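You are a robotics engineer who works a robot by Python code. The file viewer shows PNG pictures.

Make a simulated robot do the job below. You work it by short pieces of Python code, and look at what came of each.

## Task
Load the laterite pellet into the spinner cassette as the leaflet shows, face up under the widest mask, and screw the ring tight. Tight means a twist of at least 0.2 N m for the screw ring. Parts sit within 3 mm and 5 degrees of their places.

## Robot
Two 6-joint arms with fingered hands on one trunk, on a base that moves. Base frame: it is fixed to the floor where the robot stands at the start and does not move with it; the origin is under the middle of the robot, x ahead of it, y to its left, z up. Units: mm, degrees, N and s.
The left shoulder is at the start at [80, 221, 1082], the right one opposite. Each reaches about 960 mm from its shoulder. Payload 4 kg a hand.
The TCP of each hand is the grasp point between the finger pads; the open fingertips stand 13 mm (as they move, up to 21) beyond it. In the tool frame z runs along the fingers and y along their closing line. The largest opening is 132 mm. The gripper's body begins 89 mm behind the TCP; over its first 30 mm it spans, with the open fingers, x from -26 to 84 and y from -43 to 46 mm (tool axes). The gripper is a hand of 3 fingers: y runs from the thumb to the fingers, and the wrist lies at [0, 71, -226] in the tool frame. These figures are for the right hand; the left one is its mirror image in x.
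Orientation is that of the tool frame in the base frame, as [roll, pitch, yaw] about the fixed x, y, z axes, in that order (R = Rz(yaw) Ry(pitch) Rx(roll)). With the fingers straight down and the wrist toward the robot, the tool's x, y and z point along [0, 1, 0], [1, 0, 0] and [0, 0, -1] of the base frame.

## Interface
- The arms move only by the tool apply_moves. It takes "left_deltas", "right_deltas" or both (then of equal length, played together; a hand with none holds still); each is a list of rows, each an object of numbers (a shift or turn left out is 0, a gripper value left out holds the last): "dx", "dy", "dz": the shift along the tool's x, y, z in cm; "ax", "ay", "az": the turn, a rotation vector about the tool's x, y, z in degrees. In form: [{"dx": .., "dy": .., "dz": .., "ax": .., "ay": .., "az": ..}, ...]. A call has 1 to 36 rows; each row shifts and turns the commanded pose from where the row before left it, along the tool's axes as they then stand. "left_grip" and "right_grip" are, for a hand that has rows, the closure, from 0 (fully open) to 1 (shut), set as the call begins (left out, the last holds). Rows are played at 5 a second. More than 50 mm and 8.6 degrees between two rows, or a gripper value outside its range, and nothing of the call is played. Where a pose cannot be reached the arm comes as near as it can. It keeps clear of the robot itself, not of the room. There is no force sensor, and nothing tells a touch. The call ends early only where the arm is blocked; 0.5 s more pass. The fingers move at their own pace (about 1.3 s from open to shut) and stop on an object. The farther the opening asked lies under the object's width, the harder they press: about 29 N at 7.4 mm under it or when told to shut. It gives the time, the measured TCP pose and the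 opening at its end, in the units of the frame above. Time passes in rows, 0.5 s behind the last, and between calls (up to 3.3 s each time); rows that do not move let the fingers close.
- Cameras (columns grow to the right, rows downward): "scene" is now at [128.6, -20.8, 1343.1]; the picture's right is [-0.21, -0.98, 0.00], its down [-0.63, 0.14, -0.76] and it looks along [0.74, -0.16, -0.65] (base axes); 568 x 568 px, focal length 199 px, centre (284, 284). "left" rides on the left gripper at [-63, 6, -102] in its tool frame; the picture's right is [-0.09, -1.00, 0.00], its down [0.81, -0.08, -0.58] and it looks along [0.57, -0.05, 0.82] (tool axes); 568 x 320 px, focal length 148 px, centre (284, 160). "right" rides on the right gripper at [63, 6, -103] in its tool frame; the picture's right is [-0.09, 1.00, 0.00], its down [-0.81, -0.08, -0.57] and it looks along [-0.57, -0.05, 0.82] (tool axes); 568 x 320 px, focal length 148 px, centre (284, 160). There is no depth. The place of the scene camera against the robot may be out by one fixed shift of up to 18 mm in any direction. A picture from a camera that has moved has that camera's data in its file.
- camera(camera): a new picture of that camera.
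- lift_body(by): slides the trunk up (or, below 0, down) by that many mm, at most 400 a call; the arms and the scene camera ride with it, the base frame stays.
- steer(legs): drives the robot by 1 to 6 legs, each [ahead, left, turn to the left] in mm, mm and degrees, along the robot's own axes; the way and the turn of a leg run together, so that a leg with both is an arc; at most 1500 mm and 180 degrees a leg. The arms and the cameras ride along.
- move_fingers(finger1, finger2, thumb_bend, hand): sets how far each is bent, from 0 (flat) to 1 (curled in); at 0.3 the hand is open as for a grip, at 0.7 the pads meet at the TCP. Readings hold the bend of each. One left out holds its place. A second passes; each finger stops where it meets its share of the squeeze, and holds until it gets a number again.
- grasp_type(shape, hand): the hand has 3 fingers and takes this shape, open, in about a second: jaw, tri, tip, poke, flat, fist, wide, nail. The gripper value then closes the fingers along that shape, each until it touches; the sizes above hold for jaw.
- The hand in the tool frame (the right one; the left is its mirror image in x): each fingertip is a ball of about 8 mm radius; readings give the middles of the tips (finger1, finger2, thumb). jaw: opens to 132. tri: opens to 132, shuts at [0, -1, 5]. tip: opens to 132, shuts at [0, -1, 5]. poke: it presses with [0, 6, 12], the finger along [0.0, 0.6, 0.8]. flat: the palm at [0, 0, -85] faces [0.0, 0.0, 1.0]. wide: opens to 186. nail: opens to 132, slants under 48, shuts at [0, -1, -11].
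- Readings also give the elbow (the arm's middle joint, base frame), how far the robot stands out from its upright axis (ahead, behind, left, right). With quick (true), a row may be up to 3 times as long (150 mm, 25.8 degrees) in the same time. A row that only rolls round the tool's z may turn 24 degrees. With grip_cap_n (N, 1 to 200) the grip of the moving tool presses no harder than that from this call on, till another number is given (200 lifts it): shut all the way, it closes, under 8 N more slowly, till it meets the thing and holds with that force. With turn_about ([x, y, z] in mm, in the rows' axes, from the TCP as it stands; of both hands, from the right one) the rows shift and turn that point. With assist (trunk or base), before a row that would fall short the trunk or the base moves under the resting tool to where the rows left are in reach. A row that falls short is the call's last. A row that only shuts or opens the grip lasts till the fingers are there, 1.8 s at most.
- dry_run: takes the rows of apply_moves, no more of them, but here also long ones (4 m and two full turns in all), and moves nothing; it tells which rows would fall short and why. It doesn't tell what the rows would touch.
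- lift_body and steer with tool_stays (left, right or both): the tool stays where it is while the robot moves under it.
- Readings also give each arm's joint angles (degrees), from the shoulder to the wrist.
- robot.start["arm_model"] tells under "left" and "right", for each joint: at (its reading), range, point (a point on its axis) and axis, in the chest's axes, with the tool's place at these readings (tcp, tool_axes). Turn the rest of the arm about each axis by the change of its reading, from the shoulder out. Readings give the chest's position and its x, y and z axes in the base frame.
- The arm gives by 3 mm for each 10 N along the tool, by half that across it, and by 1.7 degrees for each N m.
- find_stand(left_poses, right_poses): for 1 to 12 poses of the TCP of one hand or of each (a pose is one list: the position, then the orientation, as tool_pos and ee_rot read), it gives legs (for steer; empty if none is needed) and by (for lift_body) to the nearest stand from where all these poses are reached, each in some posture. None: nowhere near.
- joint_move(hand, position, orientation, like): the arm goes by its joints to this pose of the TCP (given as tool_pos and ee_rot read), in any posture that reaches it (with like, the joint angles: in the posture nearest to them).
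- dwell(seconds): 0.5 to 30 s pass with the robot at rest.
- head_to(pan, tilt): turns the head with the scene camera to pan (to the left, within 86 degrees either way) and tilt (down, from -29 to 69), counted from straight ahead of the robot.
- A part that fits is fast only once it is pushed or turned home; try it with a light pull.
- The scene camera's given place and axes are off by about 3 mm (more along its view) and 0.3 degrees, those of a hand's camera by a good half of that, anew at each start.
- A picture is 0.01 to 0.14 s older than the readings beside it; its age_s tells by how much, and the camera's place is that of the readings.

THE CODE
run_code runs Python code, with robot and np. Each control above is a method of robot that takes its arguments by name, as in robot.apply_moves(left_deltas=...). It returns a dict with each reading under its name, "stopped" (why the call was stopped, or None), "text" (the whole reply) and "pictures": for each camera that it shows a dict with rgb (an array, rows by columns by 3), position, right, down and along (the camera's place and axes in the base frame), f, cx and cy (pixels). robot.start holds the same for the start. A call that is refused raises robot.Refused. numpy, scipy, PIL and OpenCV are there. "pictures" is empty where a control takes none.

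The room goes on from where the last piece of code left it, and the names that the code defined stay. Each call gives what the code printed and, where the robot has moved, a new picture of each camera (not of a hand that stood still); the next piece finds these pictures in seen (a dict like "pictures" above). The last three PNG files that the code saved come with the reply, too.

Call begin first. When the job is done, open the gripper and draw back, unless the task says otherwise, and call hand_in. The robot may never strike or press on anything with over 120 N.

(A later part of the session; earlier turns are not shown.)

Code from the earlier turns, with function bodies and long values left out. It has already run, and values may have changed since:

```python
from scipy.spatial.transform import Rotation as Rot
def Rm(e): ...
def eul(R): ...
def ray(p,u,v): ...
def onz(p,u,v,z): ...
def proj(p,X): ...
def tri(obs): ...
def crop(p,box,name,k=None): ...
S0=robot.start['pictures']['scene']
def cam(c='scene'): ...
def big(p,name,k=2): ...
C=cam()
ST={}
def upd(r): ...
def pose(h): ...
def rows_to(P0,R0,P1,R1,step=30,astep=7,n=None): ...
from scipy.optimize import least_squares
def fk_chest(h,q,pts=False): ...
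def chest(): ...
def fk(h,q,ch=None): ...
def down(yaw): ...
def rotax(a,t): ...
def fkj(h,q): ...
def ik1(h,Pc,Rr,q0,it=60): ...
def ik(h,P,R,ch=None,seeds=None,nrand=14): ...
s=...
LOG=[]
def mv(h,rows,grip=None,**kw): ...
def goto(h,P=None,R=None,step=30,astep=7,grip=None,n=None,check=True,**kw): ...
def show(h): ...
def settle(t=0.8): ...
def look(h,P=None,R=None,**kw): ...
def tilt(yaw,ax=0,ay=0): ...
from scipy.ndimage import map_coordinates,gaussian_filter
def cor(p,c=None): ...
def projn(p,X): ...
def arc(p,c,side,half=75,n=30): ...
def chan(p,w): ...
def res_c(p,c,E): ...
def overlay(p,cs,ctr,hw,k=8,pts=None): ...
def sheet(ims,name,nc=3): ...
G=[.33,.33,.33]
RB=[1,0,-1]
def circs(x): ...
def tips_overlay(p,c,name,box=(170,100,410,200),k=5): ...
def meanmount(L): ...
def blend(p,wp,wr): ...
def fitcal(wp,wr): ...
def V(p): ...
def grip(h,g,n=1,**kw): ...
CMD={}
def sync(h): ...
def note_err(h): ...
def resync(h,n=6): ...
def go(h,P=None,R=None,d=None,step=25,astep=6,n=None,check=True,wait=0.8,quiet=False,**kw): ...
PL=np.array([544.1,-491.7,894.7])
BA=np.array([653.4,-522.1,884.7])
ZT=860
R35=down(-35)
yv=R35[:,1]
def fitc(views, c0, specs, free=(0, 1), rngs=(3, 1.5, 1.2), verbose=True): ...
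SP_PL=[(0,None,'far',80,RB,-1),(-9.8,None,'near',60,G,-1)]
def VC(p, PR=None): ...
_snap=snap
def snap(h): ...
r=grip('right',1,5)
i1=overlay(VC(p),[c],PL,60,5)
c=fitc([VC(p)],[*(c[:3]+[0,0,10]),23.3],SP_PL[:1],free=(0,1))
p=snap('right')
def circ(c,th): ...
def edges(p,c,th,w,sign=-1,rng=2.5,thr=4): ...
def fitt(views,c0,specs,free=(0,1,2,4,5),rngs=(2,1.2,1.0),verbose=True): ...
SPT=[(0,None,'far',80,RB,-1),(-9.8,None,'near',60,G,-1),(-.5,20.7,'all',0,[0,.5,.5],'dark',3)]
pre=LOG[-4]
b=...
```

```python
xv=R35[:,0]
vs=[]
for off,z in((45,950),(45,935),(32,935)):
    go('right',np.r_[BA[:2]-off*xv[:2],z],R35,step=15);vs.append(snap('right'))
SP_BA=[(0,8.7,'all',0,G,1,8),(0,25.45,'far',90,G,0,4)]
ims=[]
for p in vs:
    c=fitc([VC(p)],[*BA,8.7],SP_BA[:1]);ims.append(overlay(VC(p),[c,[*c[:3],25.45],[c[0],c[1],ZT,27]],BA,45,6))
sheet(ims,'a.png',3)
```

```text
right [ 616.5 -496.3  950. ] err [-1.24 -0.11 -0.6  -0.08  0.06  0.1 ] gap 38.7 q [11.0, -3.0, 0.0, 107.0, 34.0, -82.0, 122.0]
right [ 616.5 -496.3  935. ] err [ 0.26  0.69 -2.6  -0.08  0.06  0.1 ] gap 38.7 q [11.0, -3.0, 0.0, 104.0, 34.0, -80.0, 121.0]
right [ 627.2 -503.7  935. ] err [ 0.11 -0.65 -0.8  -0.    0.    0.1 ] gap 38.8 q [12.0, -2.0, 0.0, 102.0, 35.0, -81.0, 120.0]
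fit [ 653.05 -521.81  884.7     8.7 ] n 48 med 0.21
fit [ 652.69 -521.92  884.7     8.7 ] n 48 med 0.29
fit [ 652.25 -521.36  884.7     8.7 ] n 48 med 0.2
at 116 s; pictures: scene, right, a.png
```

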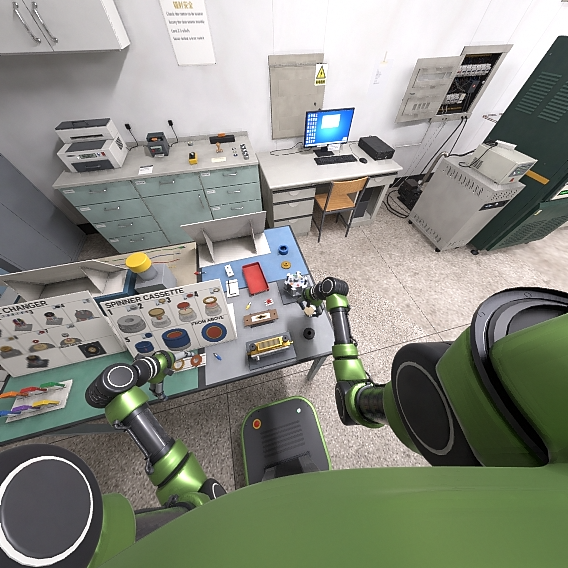

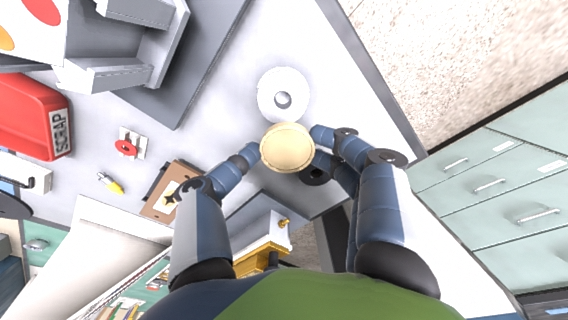

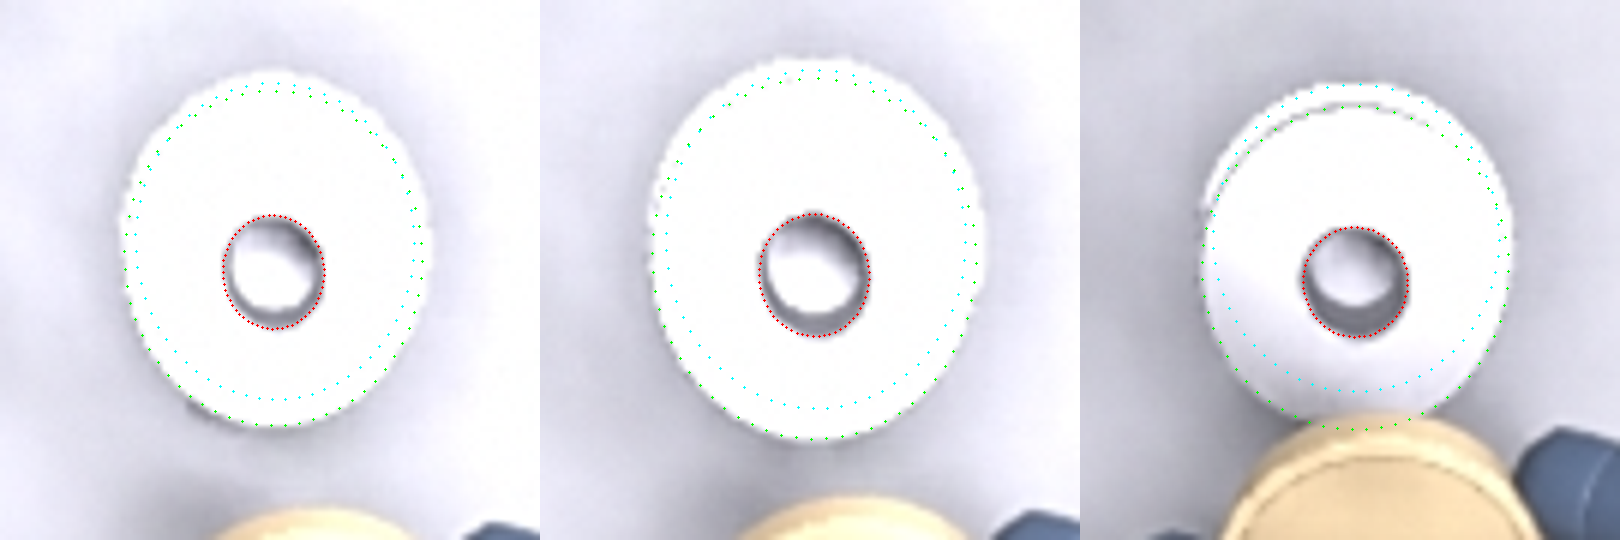

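```python
c=fitc([VC(p) for p in vs],[*BA,8.7],SP_BA[:1],free=(0,1,2));BC=c[:3].copy()
SPH=[SPT[0],(-9.8,None,'near',60,RB,-1),SPT[2]]
def held(p):
    P=p['cmd'][0];b=fitt([VC(p)],[P[0]-.6,P[1]-1.8,P[2]-.4,23.3],SPH,verbose=False);o=np.r_[b[:3]-P,b[4:6]];print('held',o.round(2));return o
for p in vs:o=held(p)
go('right',[BC[0]+.7,BC[1]+1.1,930],step=12);held(snap('right'))
for z in(923,919,916,913):
    go('right',[BC[0]+.7,BC[1]+1.1,z],step=2);p=snap('right');held(p)
overlay(VC(p),[[*BC,25.45],[*BC[:2],ZT+1,27]],BC,70,7).save('a.png')
```

```text
fit [ 653.09 -522.    887.72    8.7 ] n 144 med 0.3
held [-1.16 -1.56 -0.99  0.16 -2.31]
held [-1.18 -1.55 -0.97  0.19 -1.86]
held [-0.73 -0.54 -1.41 -0.55 -0.07]
right [ 653.8 -520.9  930. ] err [ 1.11 -0.6  -1.9  -0.    0.    0.1 ] gap 38.8 q [14.0, 3.0, 0.0, 97.0, 35.0, -81.0, 117.0]
held [-0.75 -0.55 -1.4  -0.77 -0.56]
right [ 653.8 -520.9  923. ] err [ 1.01 -0.8  -0.1  -0.02  0.14  0.1 ] gap 39.4 q [14.0, 3.0, 0.0, 96.0, 35.0, -80.0, 117.0]
held [-0.87 -0.85 -1.53  0.14  1.64]
right [ 653.8 -520.9  919. ] err [ 0.41 -2.   -1.9  -0.02  0.14  0.1 ] gap 39.6 q [14.0, 3.0, 0.0, 95.0, 36.0, -79.0, 116.0]
held [-0.95 -0.83 -1.67  0.17  1.77]
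right [ 653.8 -520.9  916. ] err [-0.59 -2.   -2.4  -0.02  0.14  0.1 ] gap 39.1 q [14.0, 3.0, 0.0, 94.0, 36.0, -79.0, 116.0]
held [-0.92 -1.08 -1.44  2.44  2.88]
right [ 653.8 -520.9  913. ] err [ 0.51 -2.   -2.1  -0.02  0.14  0.1 ] gap 39.1 q [14.0, 3.0, 0.0, 94.0, 36.0, -78.0, 115.0]
held [-0.97 -1.07 -1.48  2.06  2.38]
at 125 s; pictures: scene, right, a.png
```

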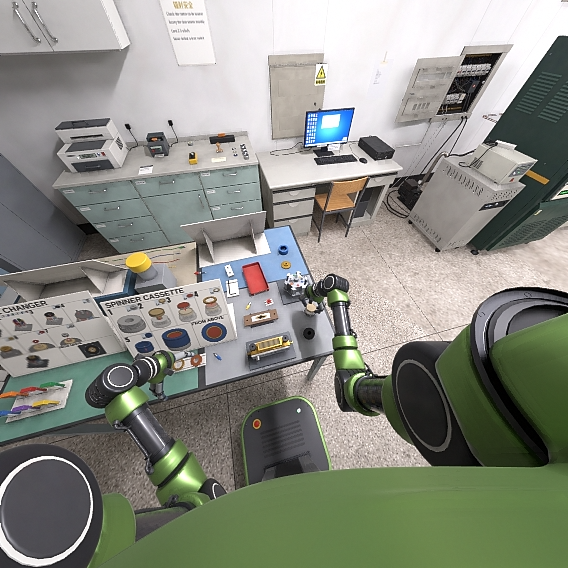

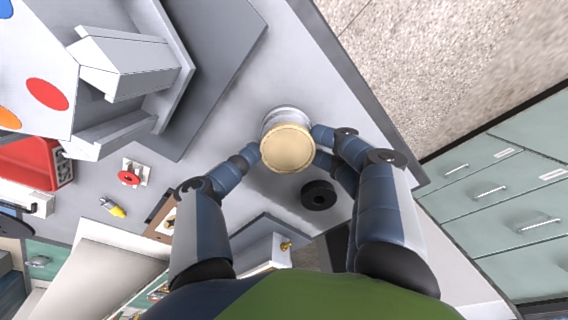

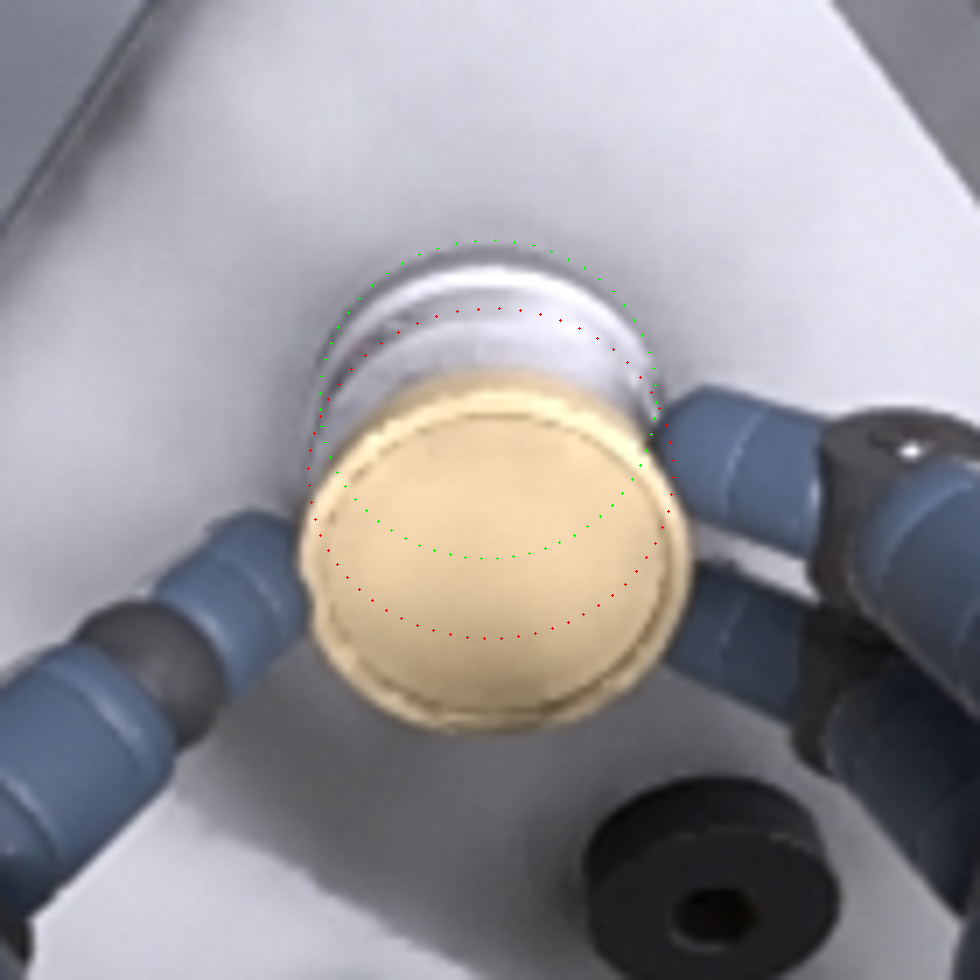

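```python
ims=[]
for z in(909,905,902,900):
    go('right',[BC[0]+.7,BC[1]+1.1,z],step=2);p=snap('right');o=held(p);ims.append(overlay(VC(p),[],p['cmd'][0],45,6))
    if o[2]>0: break
sheet(ims,'a.png',2)
```

```text
right [ 653.8 -520.9  909. ] err [-0.19 -0.   -2.9  -0.02  0.14  0.2 ] gap 39.1 q [14.0, 3.0, 0.0, 93.0, 36.0, -78.0, 115.0]
held [-1.16 -0.97 -1.79  1.93  1.97]
right [ 653.8 -520.9  905. ] err [ 0.11 -0.8  -1.2   0.03  0.22  0.1 ] gap 39.1 q [14.0, 3.0, 0.0, 93.0, 36.0, -77.0, 115.0]
held [-1.04 -1.05 -1.51  1.32  1.44]
right [ 653.8 -520.9  902. ] err [ 0.11  0.2  -0.3   0.03  0.22  0.1 ] gap 39.1 q [14.0, 3.0, 0.0, 92.0, 36.0, -77.0, 114.0]
held [-1.05 -1.05 -1.54  1.23  1.37]
right [ 653.8 -520.9  900. ] err [ 0.41 -1.4  -0.1   0.03  0.22  0.1 ] gap 39.2 q [14.0, 3.0, 0.0, 92.0, 36.0, -77.0, 114.0]
held [-1.09 -0.87 -1.7   2.16  2.13]
at 131 s; pictures: scene, right, a.png
```

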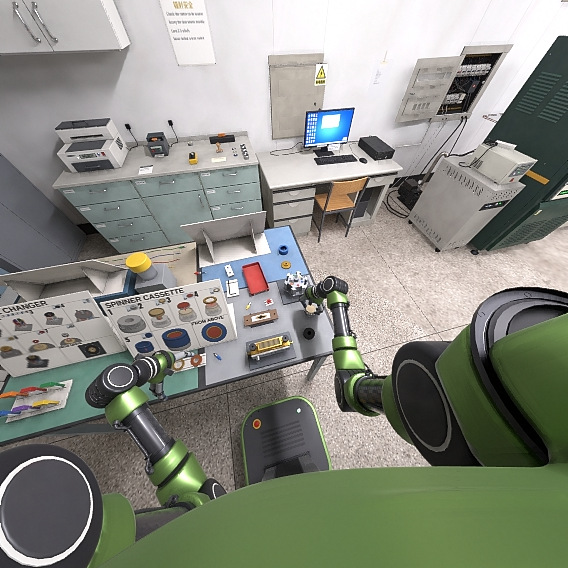

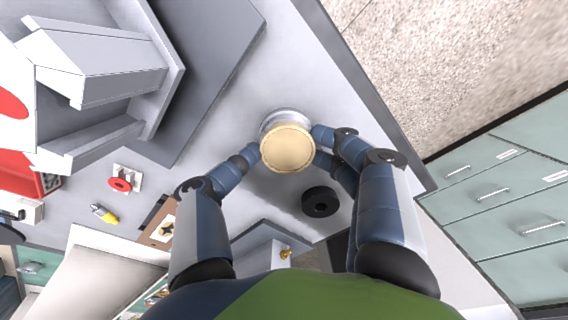

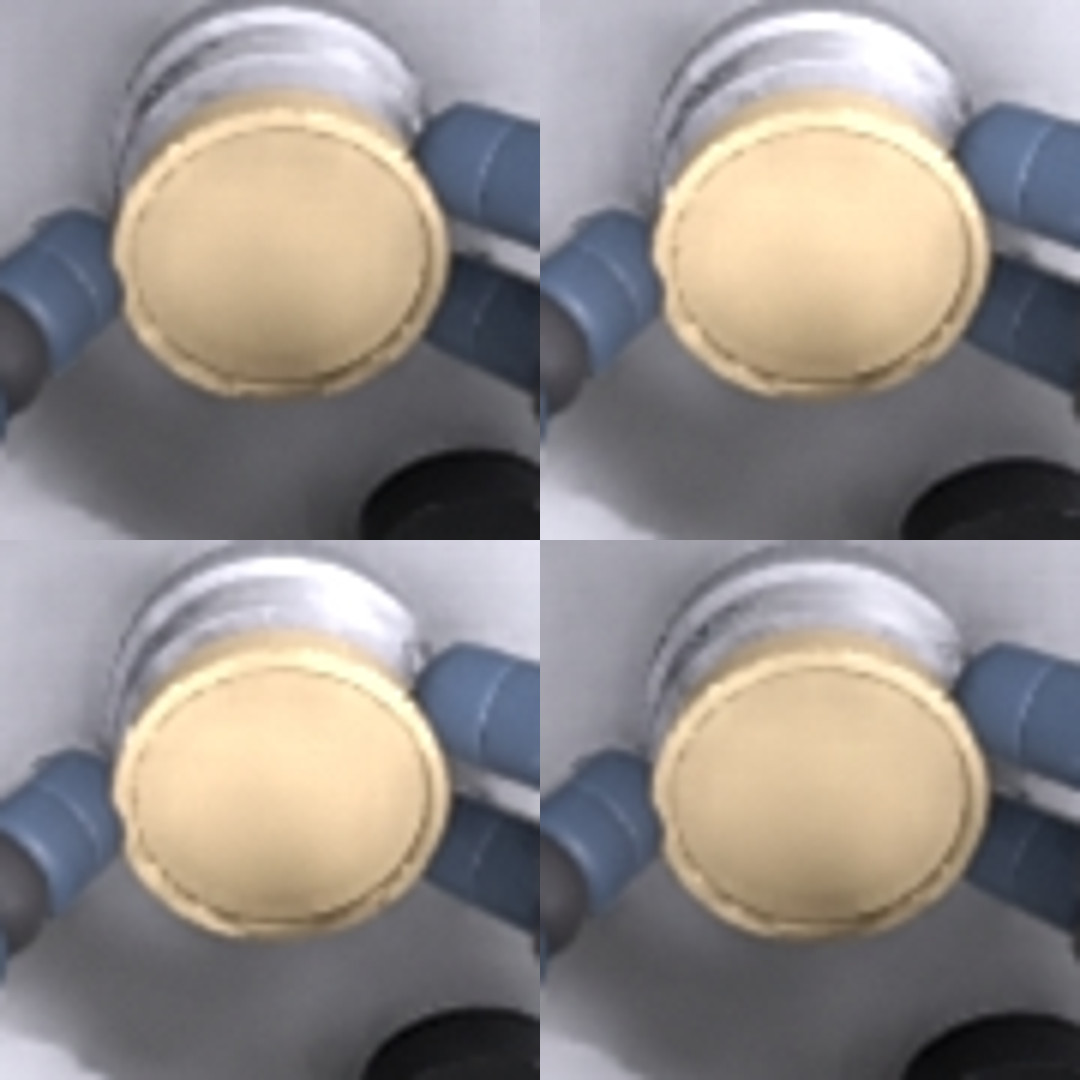

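```python
SP_ST=[(0,None,'near',70,G,1),(14,None,'far',70,G,1)]
for p in LOG[-8:]:
    c=fitc([VC(p)],[544,-491.5,861,26.1],SP_ST,free=(0,1,2),verbose=False);print(p['cmd'][0][2],c.round(2))
overlay(VC(p),[c,[c[0],c[1],c[2]+14,c[3]]],c[:3],45,8).save('a.png')
for z in(898.5,897):
    go('right',[BC[0]+.7,BC[1]+1.1,z],step=2);p=snap('right');o=held(p);c=fitc([VC(p)],[544,-491.5,861,26.1],SP_ST,free=(0,1,2))
```

```text
923.0 [ 542.51 -491.49  861.14   26.1 ]
919.0 [ 542.83 -490.82  861.77   26.1 ]
916.0 [ 543.56 -490.95  862.58   26.1 ]
913.0 [ 543.29 -491.16  862.36   26.1 ]
909.0 [ 543.53 -491.57  862.94   26.1 ]
905.0 [ 544.08 -491.99  862.8    26.1 ]
902.0 [ 543.95 -492.01  862.47   26.1 ]
900.0 [ 544.26 -491.53  862.14   26.1 ]
right [ 653.8 -520.9  898.5] err [-1.49  0.2  -1.1   0.03  0.22  0.1 ] gap 39.2 q [14.0, 3.0, 0.0, 92.0, 36.0, -77.0, 114.0]
held [-1.04 -1.01 -1.51  1.24  1.49]
fit [ 544.48 -491.75  862.51   26.1 ] n 48 med 0.1
right [ 653.8 -520.9  897. ] err [-0.09  0.5   0.1  -0.11  0.2   0.1 ] gap 39.2 q [14.0, 3.0, 0.0, 92.0, 36.0, -76.0, 114.0]
held [-1.15 -1.   -1.48  1.45  1.27]
fit [ 544.81 -492.04  862.43   26.1 ] n 48 med 0.1
at 133 s; pictures: scene, a.png
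```

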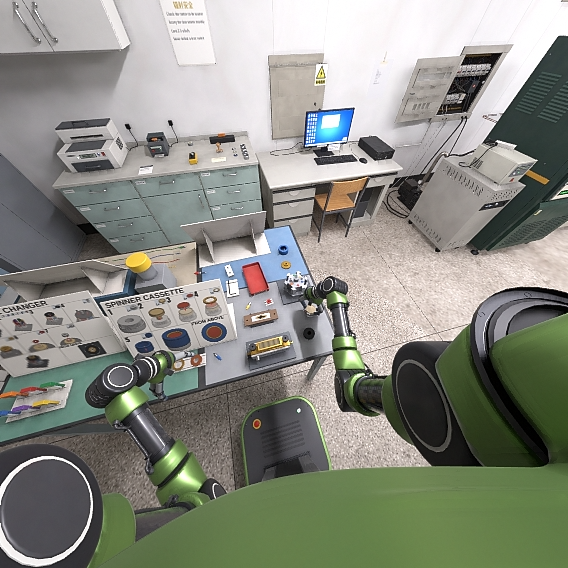

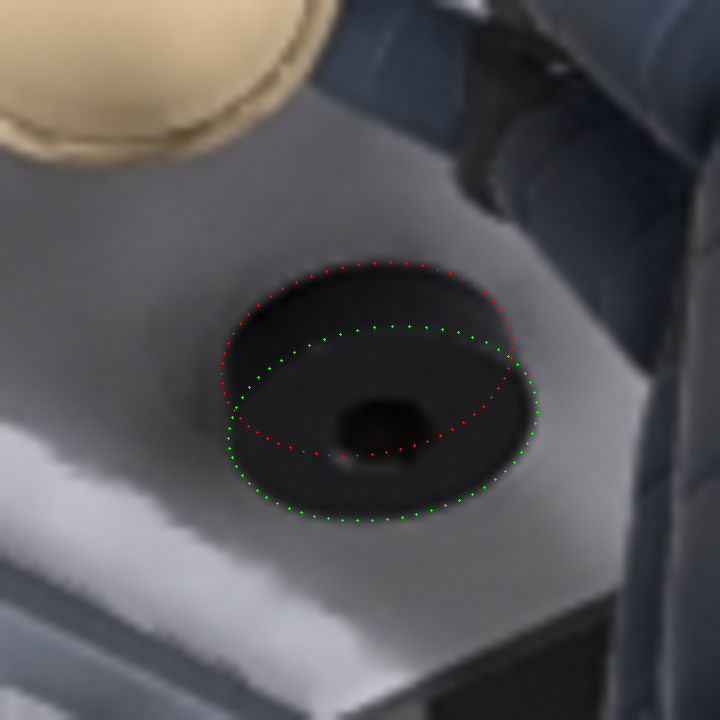

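```python
go('right',d=[0,0,-2],step=2);p=snap('right');o=held(p);c=fitc([VC(p)],[544,-491.5,861,26.1],SP_ST,free=(0,1,2))
go('right',d=[0,0,1.5],step=2,wait=0)
grip('right',.45,5)
go('right',d=[0,0,30],step=8);q1=snap('right')
go('right',[615,-570,915],tilt(-30,0,-28));q2=snap('right')
c=fitc([V(q1),V(q2)],[653.4,-522,894.5,23.3],[SP_PL[0],(-9.8,None,'near',60,RB,-1)],free=(0,1,2))
sheet([overlay(V(q),[c,[*BA,25.45],[*BA[:2],ZT,27]],BA,55,6) for q in(q1,q2)],'a.png',2)
```

```text
right [ 653.8 -520.9  895. ] err [-0.09  0.7   1.8  -0.11  0.2   0.1 ] gap 39.1 q [14.0, 3.0, 0.0, 92.0, 36.0, -76.0, 114.0]
held [-1.26 -1.03 -1.11  1.03  1.04]
fit [ 544.77 -492.14  860.78   26.1 ] n 48 med 0.11
right [ 653.8 -520.9  926.5] err [-0.09 -0.9  -0.2   0.06  0.08 -0.  ] gap 71.9 q [14.0, 3.0, 0.0, 96.0, 35.0, -80.0, 117.0]
right [ 615. -570.  915.] err [-0.8  -1.3  -1.9   0.23  0.22 -0.25] gap 72.0 q [26.0, 16.0, 0.0, 73.0, 46.0, -103.0, 116.0]
fit [ 651.96 -522.09  895.03   23.3 ] n 87 med 0.15
at 142 s; pictures: scene, right, a.png
```

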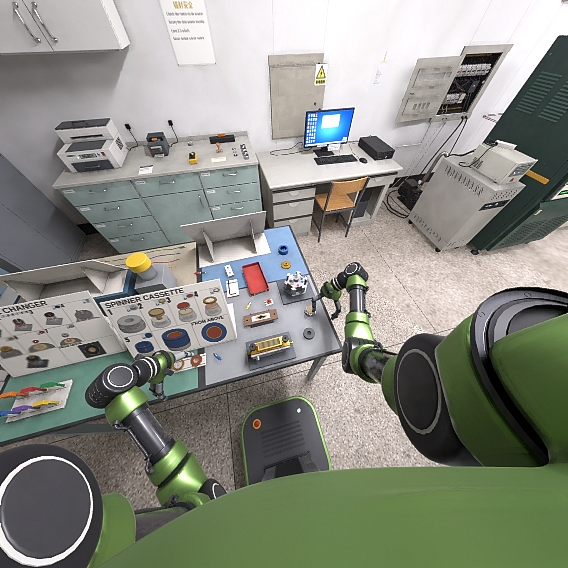

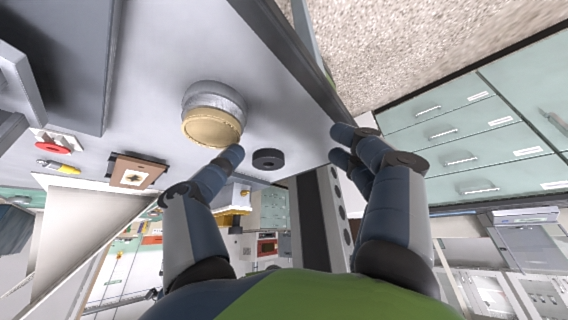

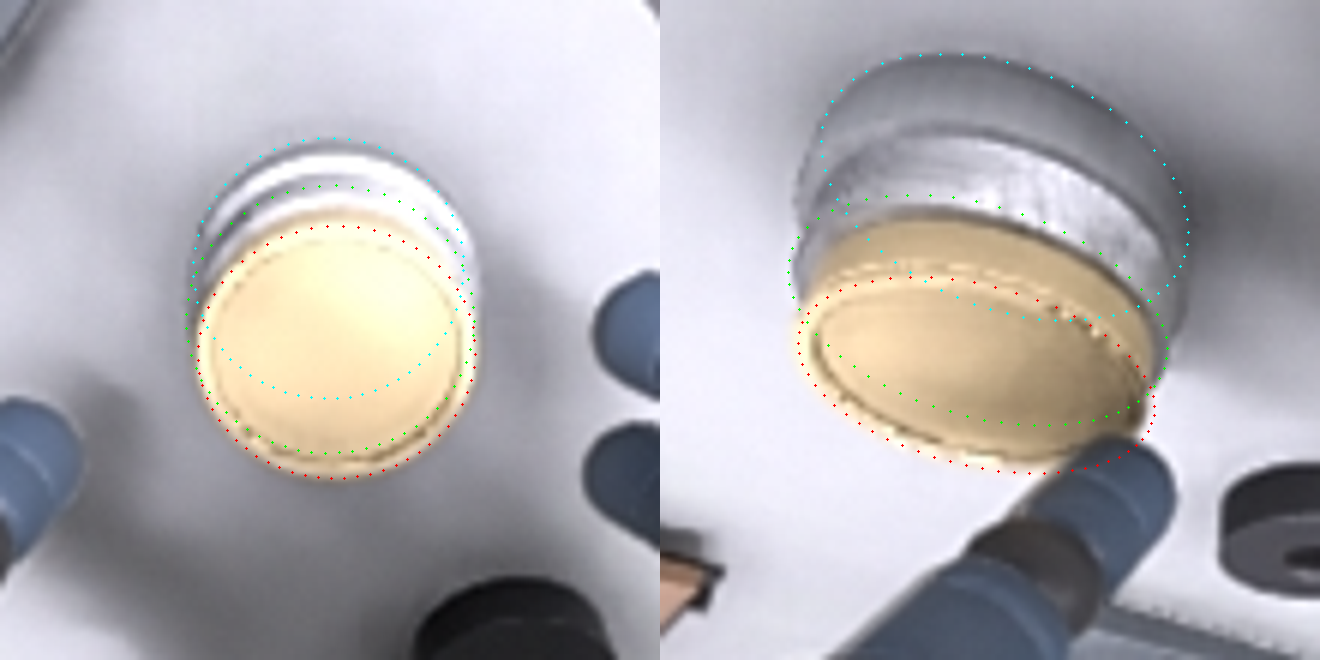

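```python
go('right',[590,-570,990],down(-45),wait=0)
go('right',[440,-560,1030],down(-55))
def drive(legs,**kw):
    r=upd(robot.steer(legs=legs,**kw));print(r['stopped'],r['robot x, y, heading']);settle(1.0);sync('right');sync('left');return r
drive([[0,640,0]]);show('right');show('left')
s=cam();big(s,'a.png')
```

```text
Traceback (most recent call last):
  File "code32", line 3, in <module>
    go('right',[440,-560,1030],down(-55))
    ~~^^^^^^^^^^^^^^^^^^^^^^^^^^^^^^^^^^^
  File "code23", line 14, in go
    if 'short' in t: raise Exception(t)
                     ^^^^^^^^^^^^^^^^^^
Exception: right hand would fall short: row 6, 7 (row 6: the arm would meet the robot's body; short by 11.0 mm and 1.0 degrees; no clear posture reaches the last pose from here; it does with the base 71.0 mm ahead and 71.0 to the left; it does with the tool turned by [-15.0, 3.0, 0.0] degrees about the base axes; with assist the robot looks for a place from which the rows are in reach)
right fingertips at the last pose, as now bent (base frame): [[411.0, -594.0, 1024.0], [397.0, -575.0, 1024.0], [477.0, -534.0, 1025.0]]
at 144 s; pictures: scene, right
```

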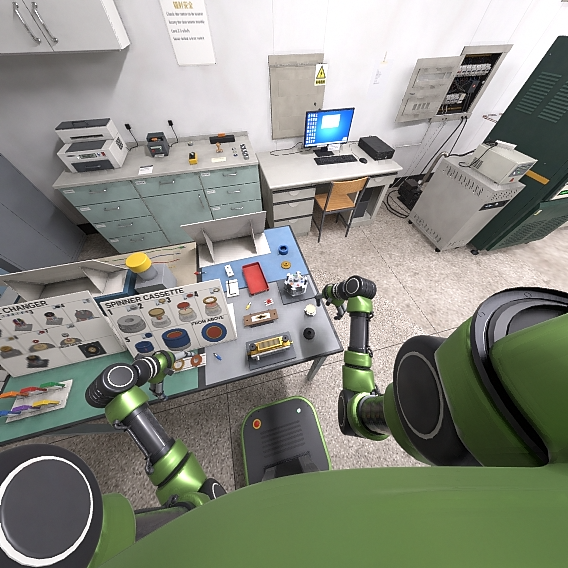

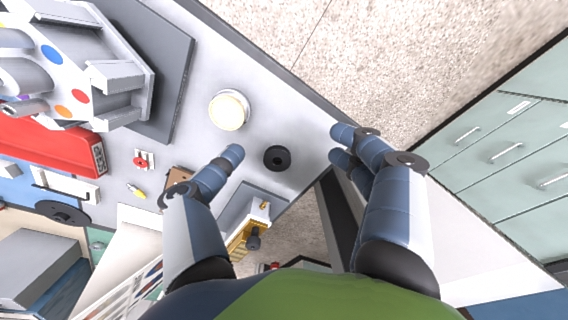

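```python
go('right',[520,-540,1010],down(-55))
def drive(legs,**kw):
    r=upd(robot.steer(legs=legs,**kw));print(r['stopped'],r['robot x, y, heading']);settle(1.0);sync('right');sync('left');return r
drive([[-80,0,0],[0,640,0]]);show('right');show('left')
upd(robot.head_to(pan=-15,tilt=50))
s=cam();big(s,'a.png')
```

```text
right [ 520. -540. 1010.] err [ 0.9   0.1   0.7  -0.14  0.02 -0.2 ] gap 72.0 q [19.0, -18.0, 0.0, 131.0, 28.0, -84.0, 137.0]
None [-30.6, 320.6, 6.1]
right [371.2, 91.3, 1010.0] [179.8, 0.0, -55.9] gap 72.0 [18.9, -18.1, 0.0, 130.6, 28.3, -83.8, 136.8] t 151.4
left [274.6, 644.7, 1009.7] [-179.8, -0.2, -124.6] gap 128.2 [29.6, -21.0, 0.0, 132.6, 37.4, -94.4, 119.0] t 151.4
at 152 s; pictures: scene, right, left, a.png
```

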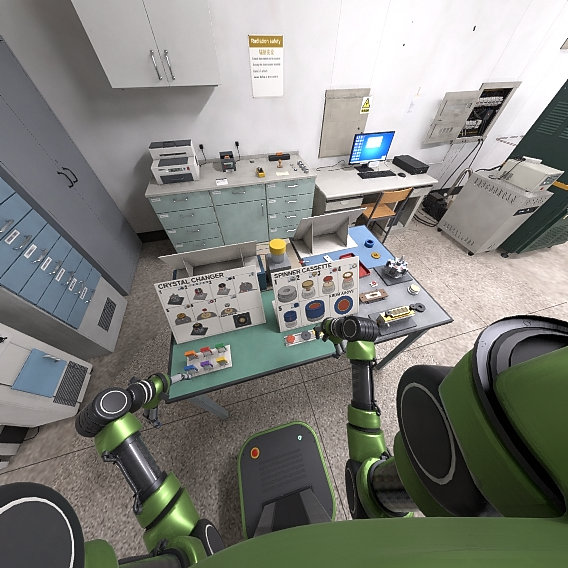

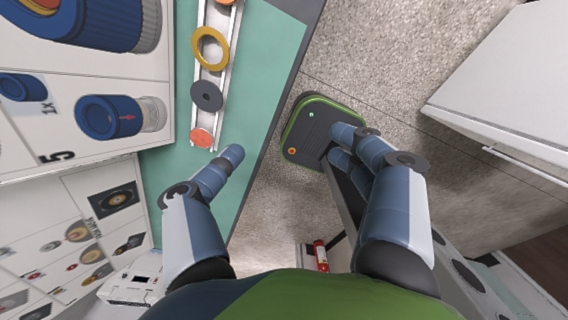

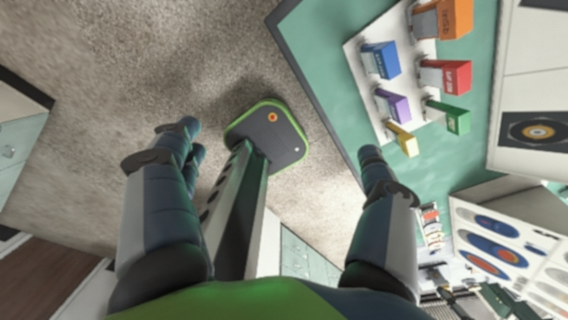

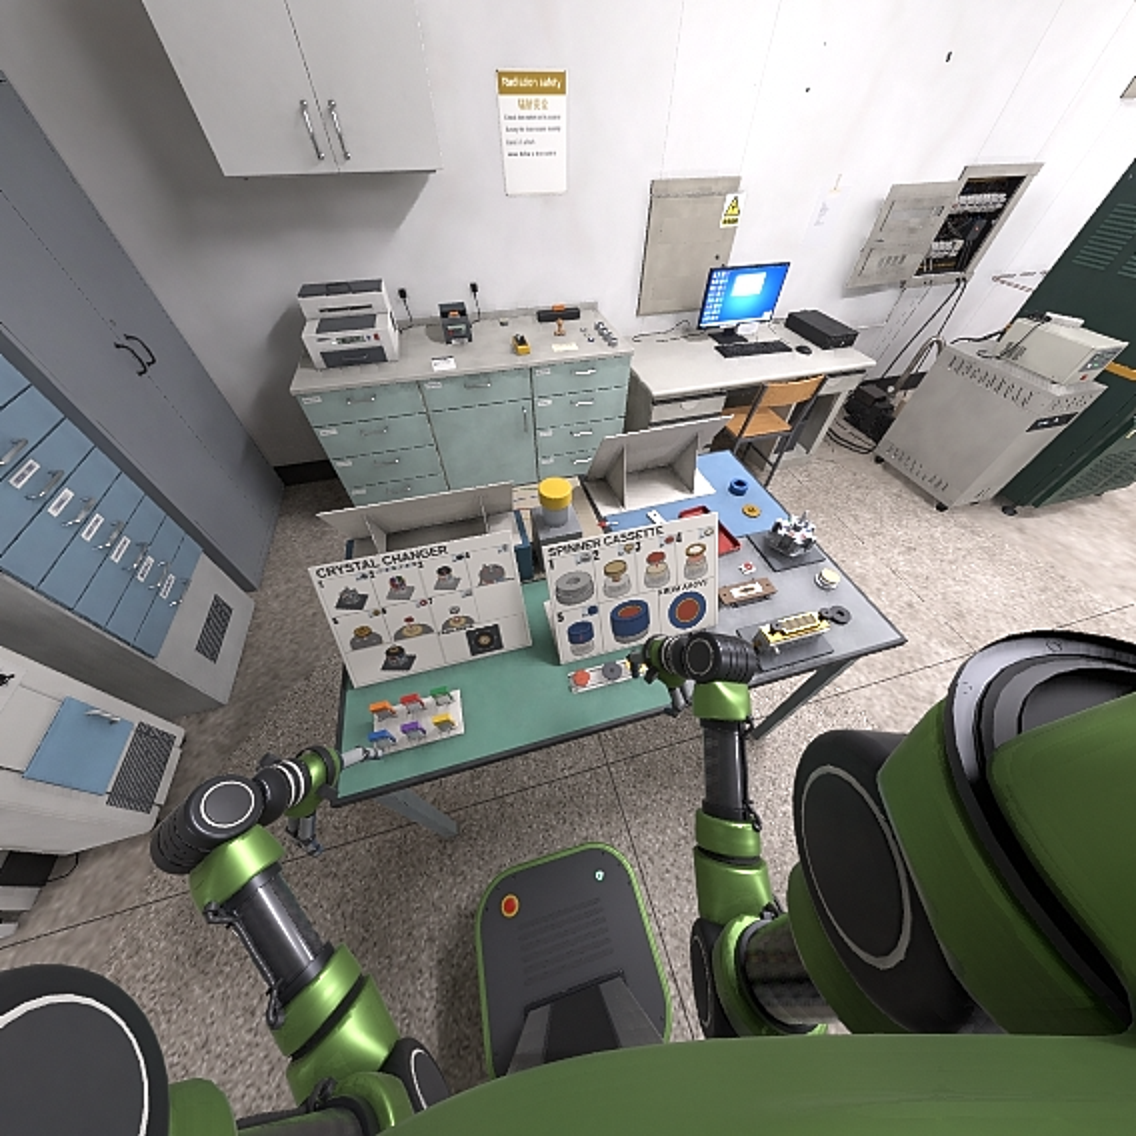

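```python
# leaflet corners from the first two head views
for n,a,b in(('BL',(110+238/5,190+738/5),(436/2,783/2)),('BR',(110+937/5,190+573/5),(650/2,764/2)),('TL',(110+68/5,190+188/5),(423/2,631/2)),('TR',(110+868/5,190+97/5),(645/2,617/2))):
    X,e=tri([(S0,*a),(C,*b)]);print(n,X.round(),e)
RV=[]
go('right',[420,120,960],down(-60));RV.append(snap('right'))
go('right',[430,180,940],down(-60));RV.append(snap('right'))
go('right',[430,60,940],down(-60));RV.append(snap('right'))
big(RV[0],'a.png');crop(RV[1],(130,0,330,200),'b.png',5);crop(RV[2],(130,0,330,200),'c.png',5)
```

```text
BL [528. 261. 861.] [array([-0.3,  0.2]), array([ 0.2, -0.1])]
BR [ 564. -161.  867.] [array([ 0.4, -0. ]), array([-0.3, -0.1])]
TL [ 675.  276. 1126.] [array([-0.7,  0.2]), array([ 0.4, -0.2])]
TR [ 716. -146. 1126.] [array([ 0.1, -0. ]), array([-0.1, -0. ])]
right [420. 120. 960.] err [-1.    0.7   2.5   0.17  0.1   0.1 ] gap 72.0 q [10.0, -13.0, 0.0, 118.0, 23.0, -72.0, 144.0]
right [430. 180. 940.] err [-0.2  -0.3   2.2   0.17  0.1   0.1 ] gap 72.0 q [-1.0, -12.0, 0.0, 114.0, 16.0, -65.0, 155.0]
right [430.  60. 940.] err [-0.9  -0.7   0.4   0.17  0.1   0.1 ] gap 72.0 q [22.0, -11.0, 0.0, 113.0, 29.0, -74.0, 133.0]
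at 159 s; pictures: scene, right, a.png, b.png, c.png
```

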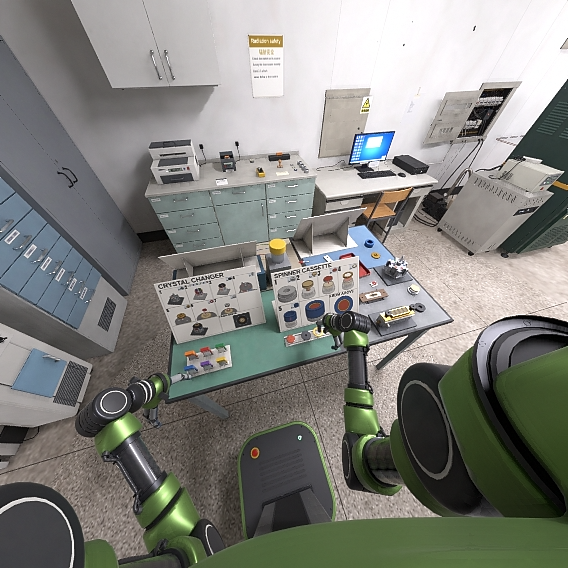

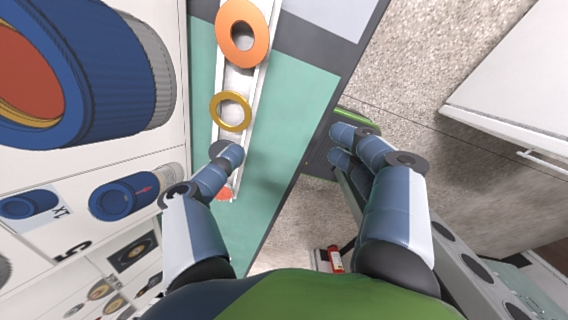

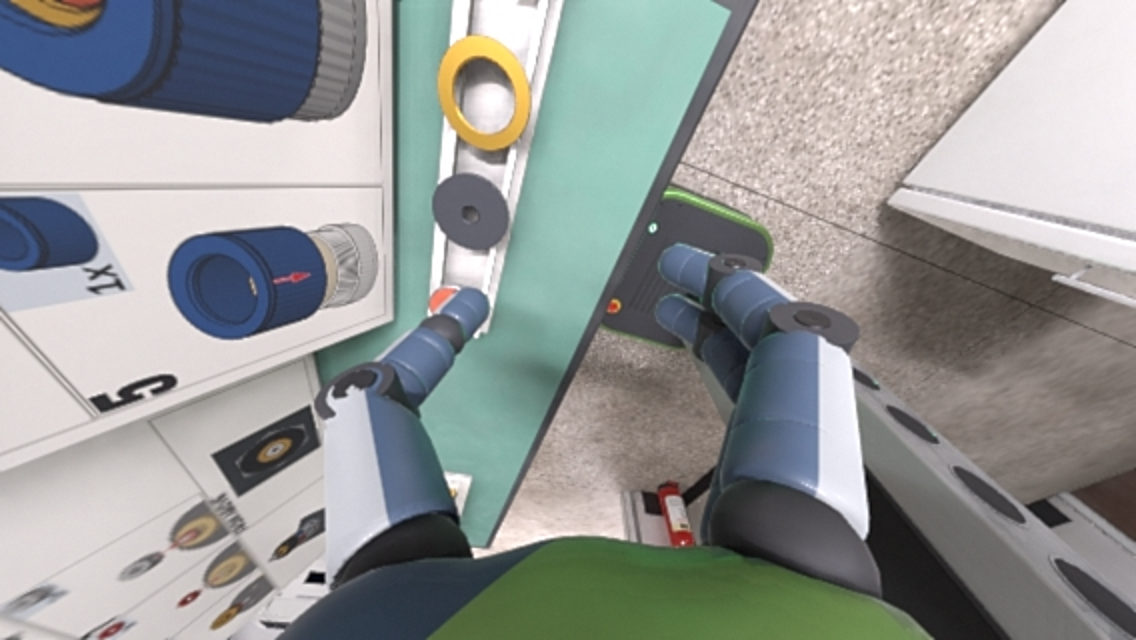

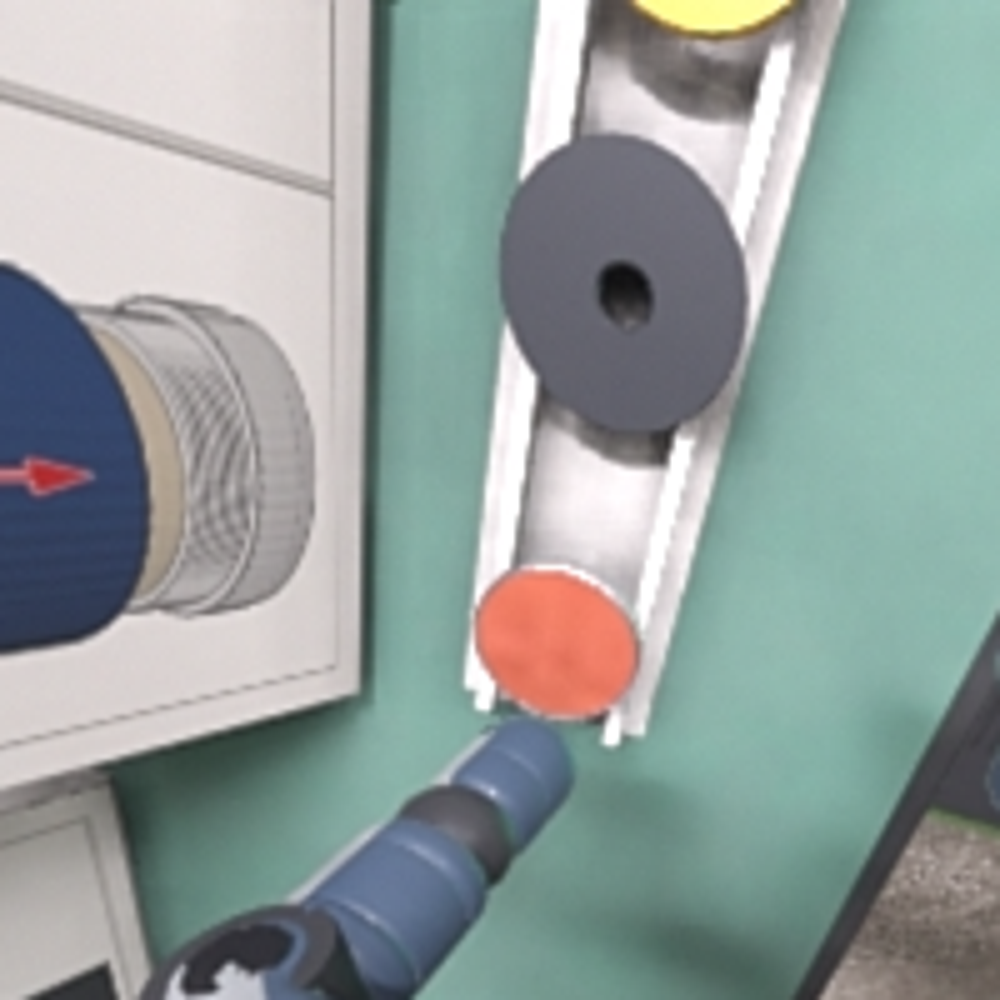

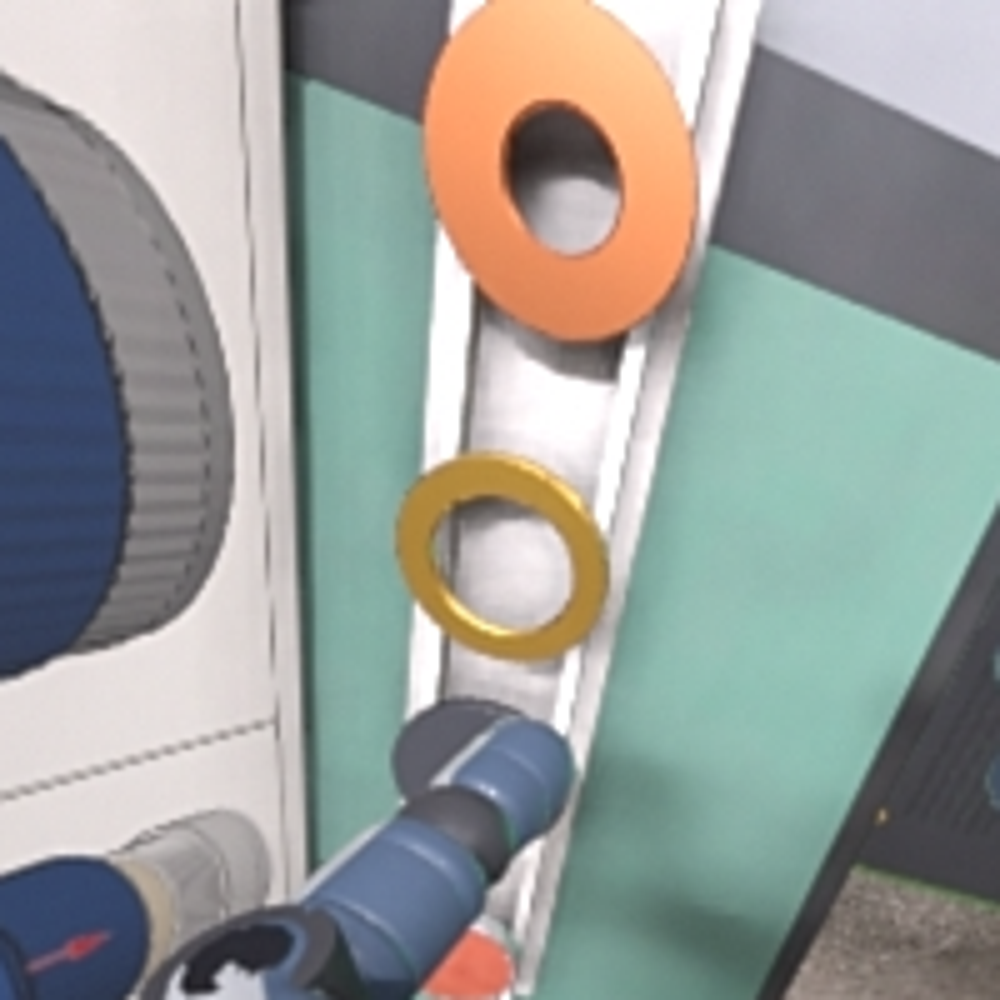

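```python
go('right',[455,20,925],tilt(-65,0,-30));RV.append(snap('right'))
go('right',[445,160,920],tilt(-65,0,-30));RV.append(snap('right'))
go('right',[455,200,930],tilt(-65,0,-5));RV.append(snap('right'))
for i,n in((3,'a'),(4,'b'),(5,'c')):crop(RV[i],(180,40,330,190),n+'.png',7)
print(tri([(V(RV[1]),130+556/5,643/5),(V(RV[0]),445/2,298/2)]))
print(tri([(V(RV[2]),130+503/5,560/5),(V(RV[0]),484/2,93/2)]))
```

```text
right [455.  20. 925.] err [-1.2  -0.5  -0.2  -0.13  0.04 -0.05] gap 72.0 q [37.0, 8.0, 0.0, 86.0, 48.0, -90.0, 136.0]
right [445. 160. 920.] err [-0.5  -0.3   0.6  -0.16  0.12 -0.1 ] gap 72.0 q [18.0, -2.0, 0.0, 96.0, 46.0, -77.0, 149.0]
right [455. 200. 930.] err [ 0.8   0.1   1.6   0.36 -0.05  0.08] gap 72.0 q [-1.0, -8.0, 0.0, 108.0, 17.0, -63.0, 161.0]
(array([482.0337494 , 209.92037187, 869.4951788 ]), [array([-3.2, -2.8]), array([2.7, 2.1])])
(array([491.71438975,  71.35239381, 876.90010893]), [array([0., 0.]), array([-0., -0.])])
at 166 s; pictures: scene, right, a.png, b.png, c.png
```

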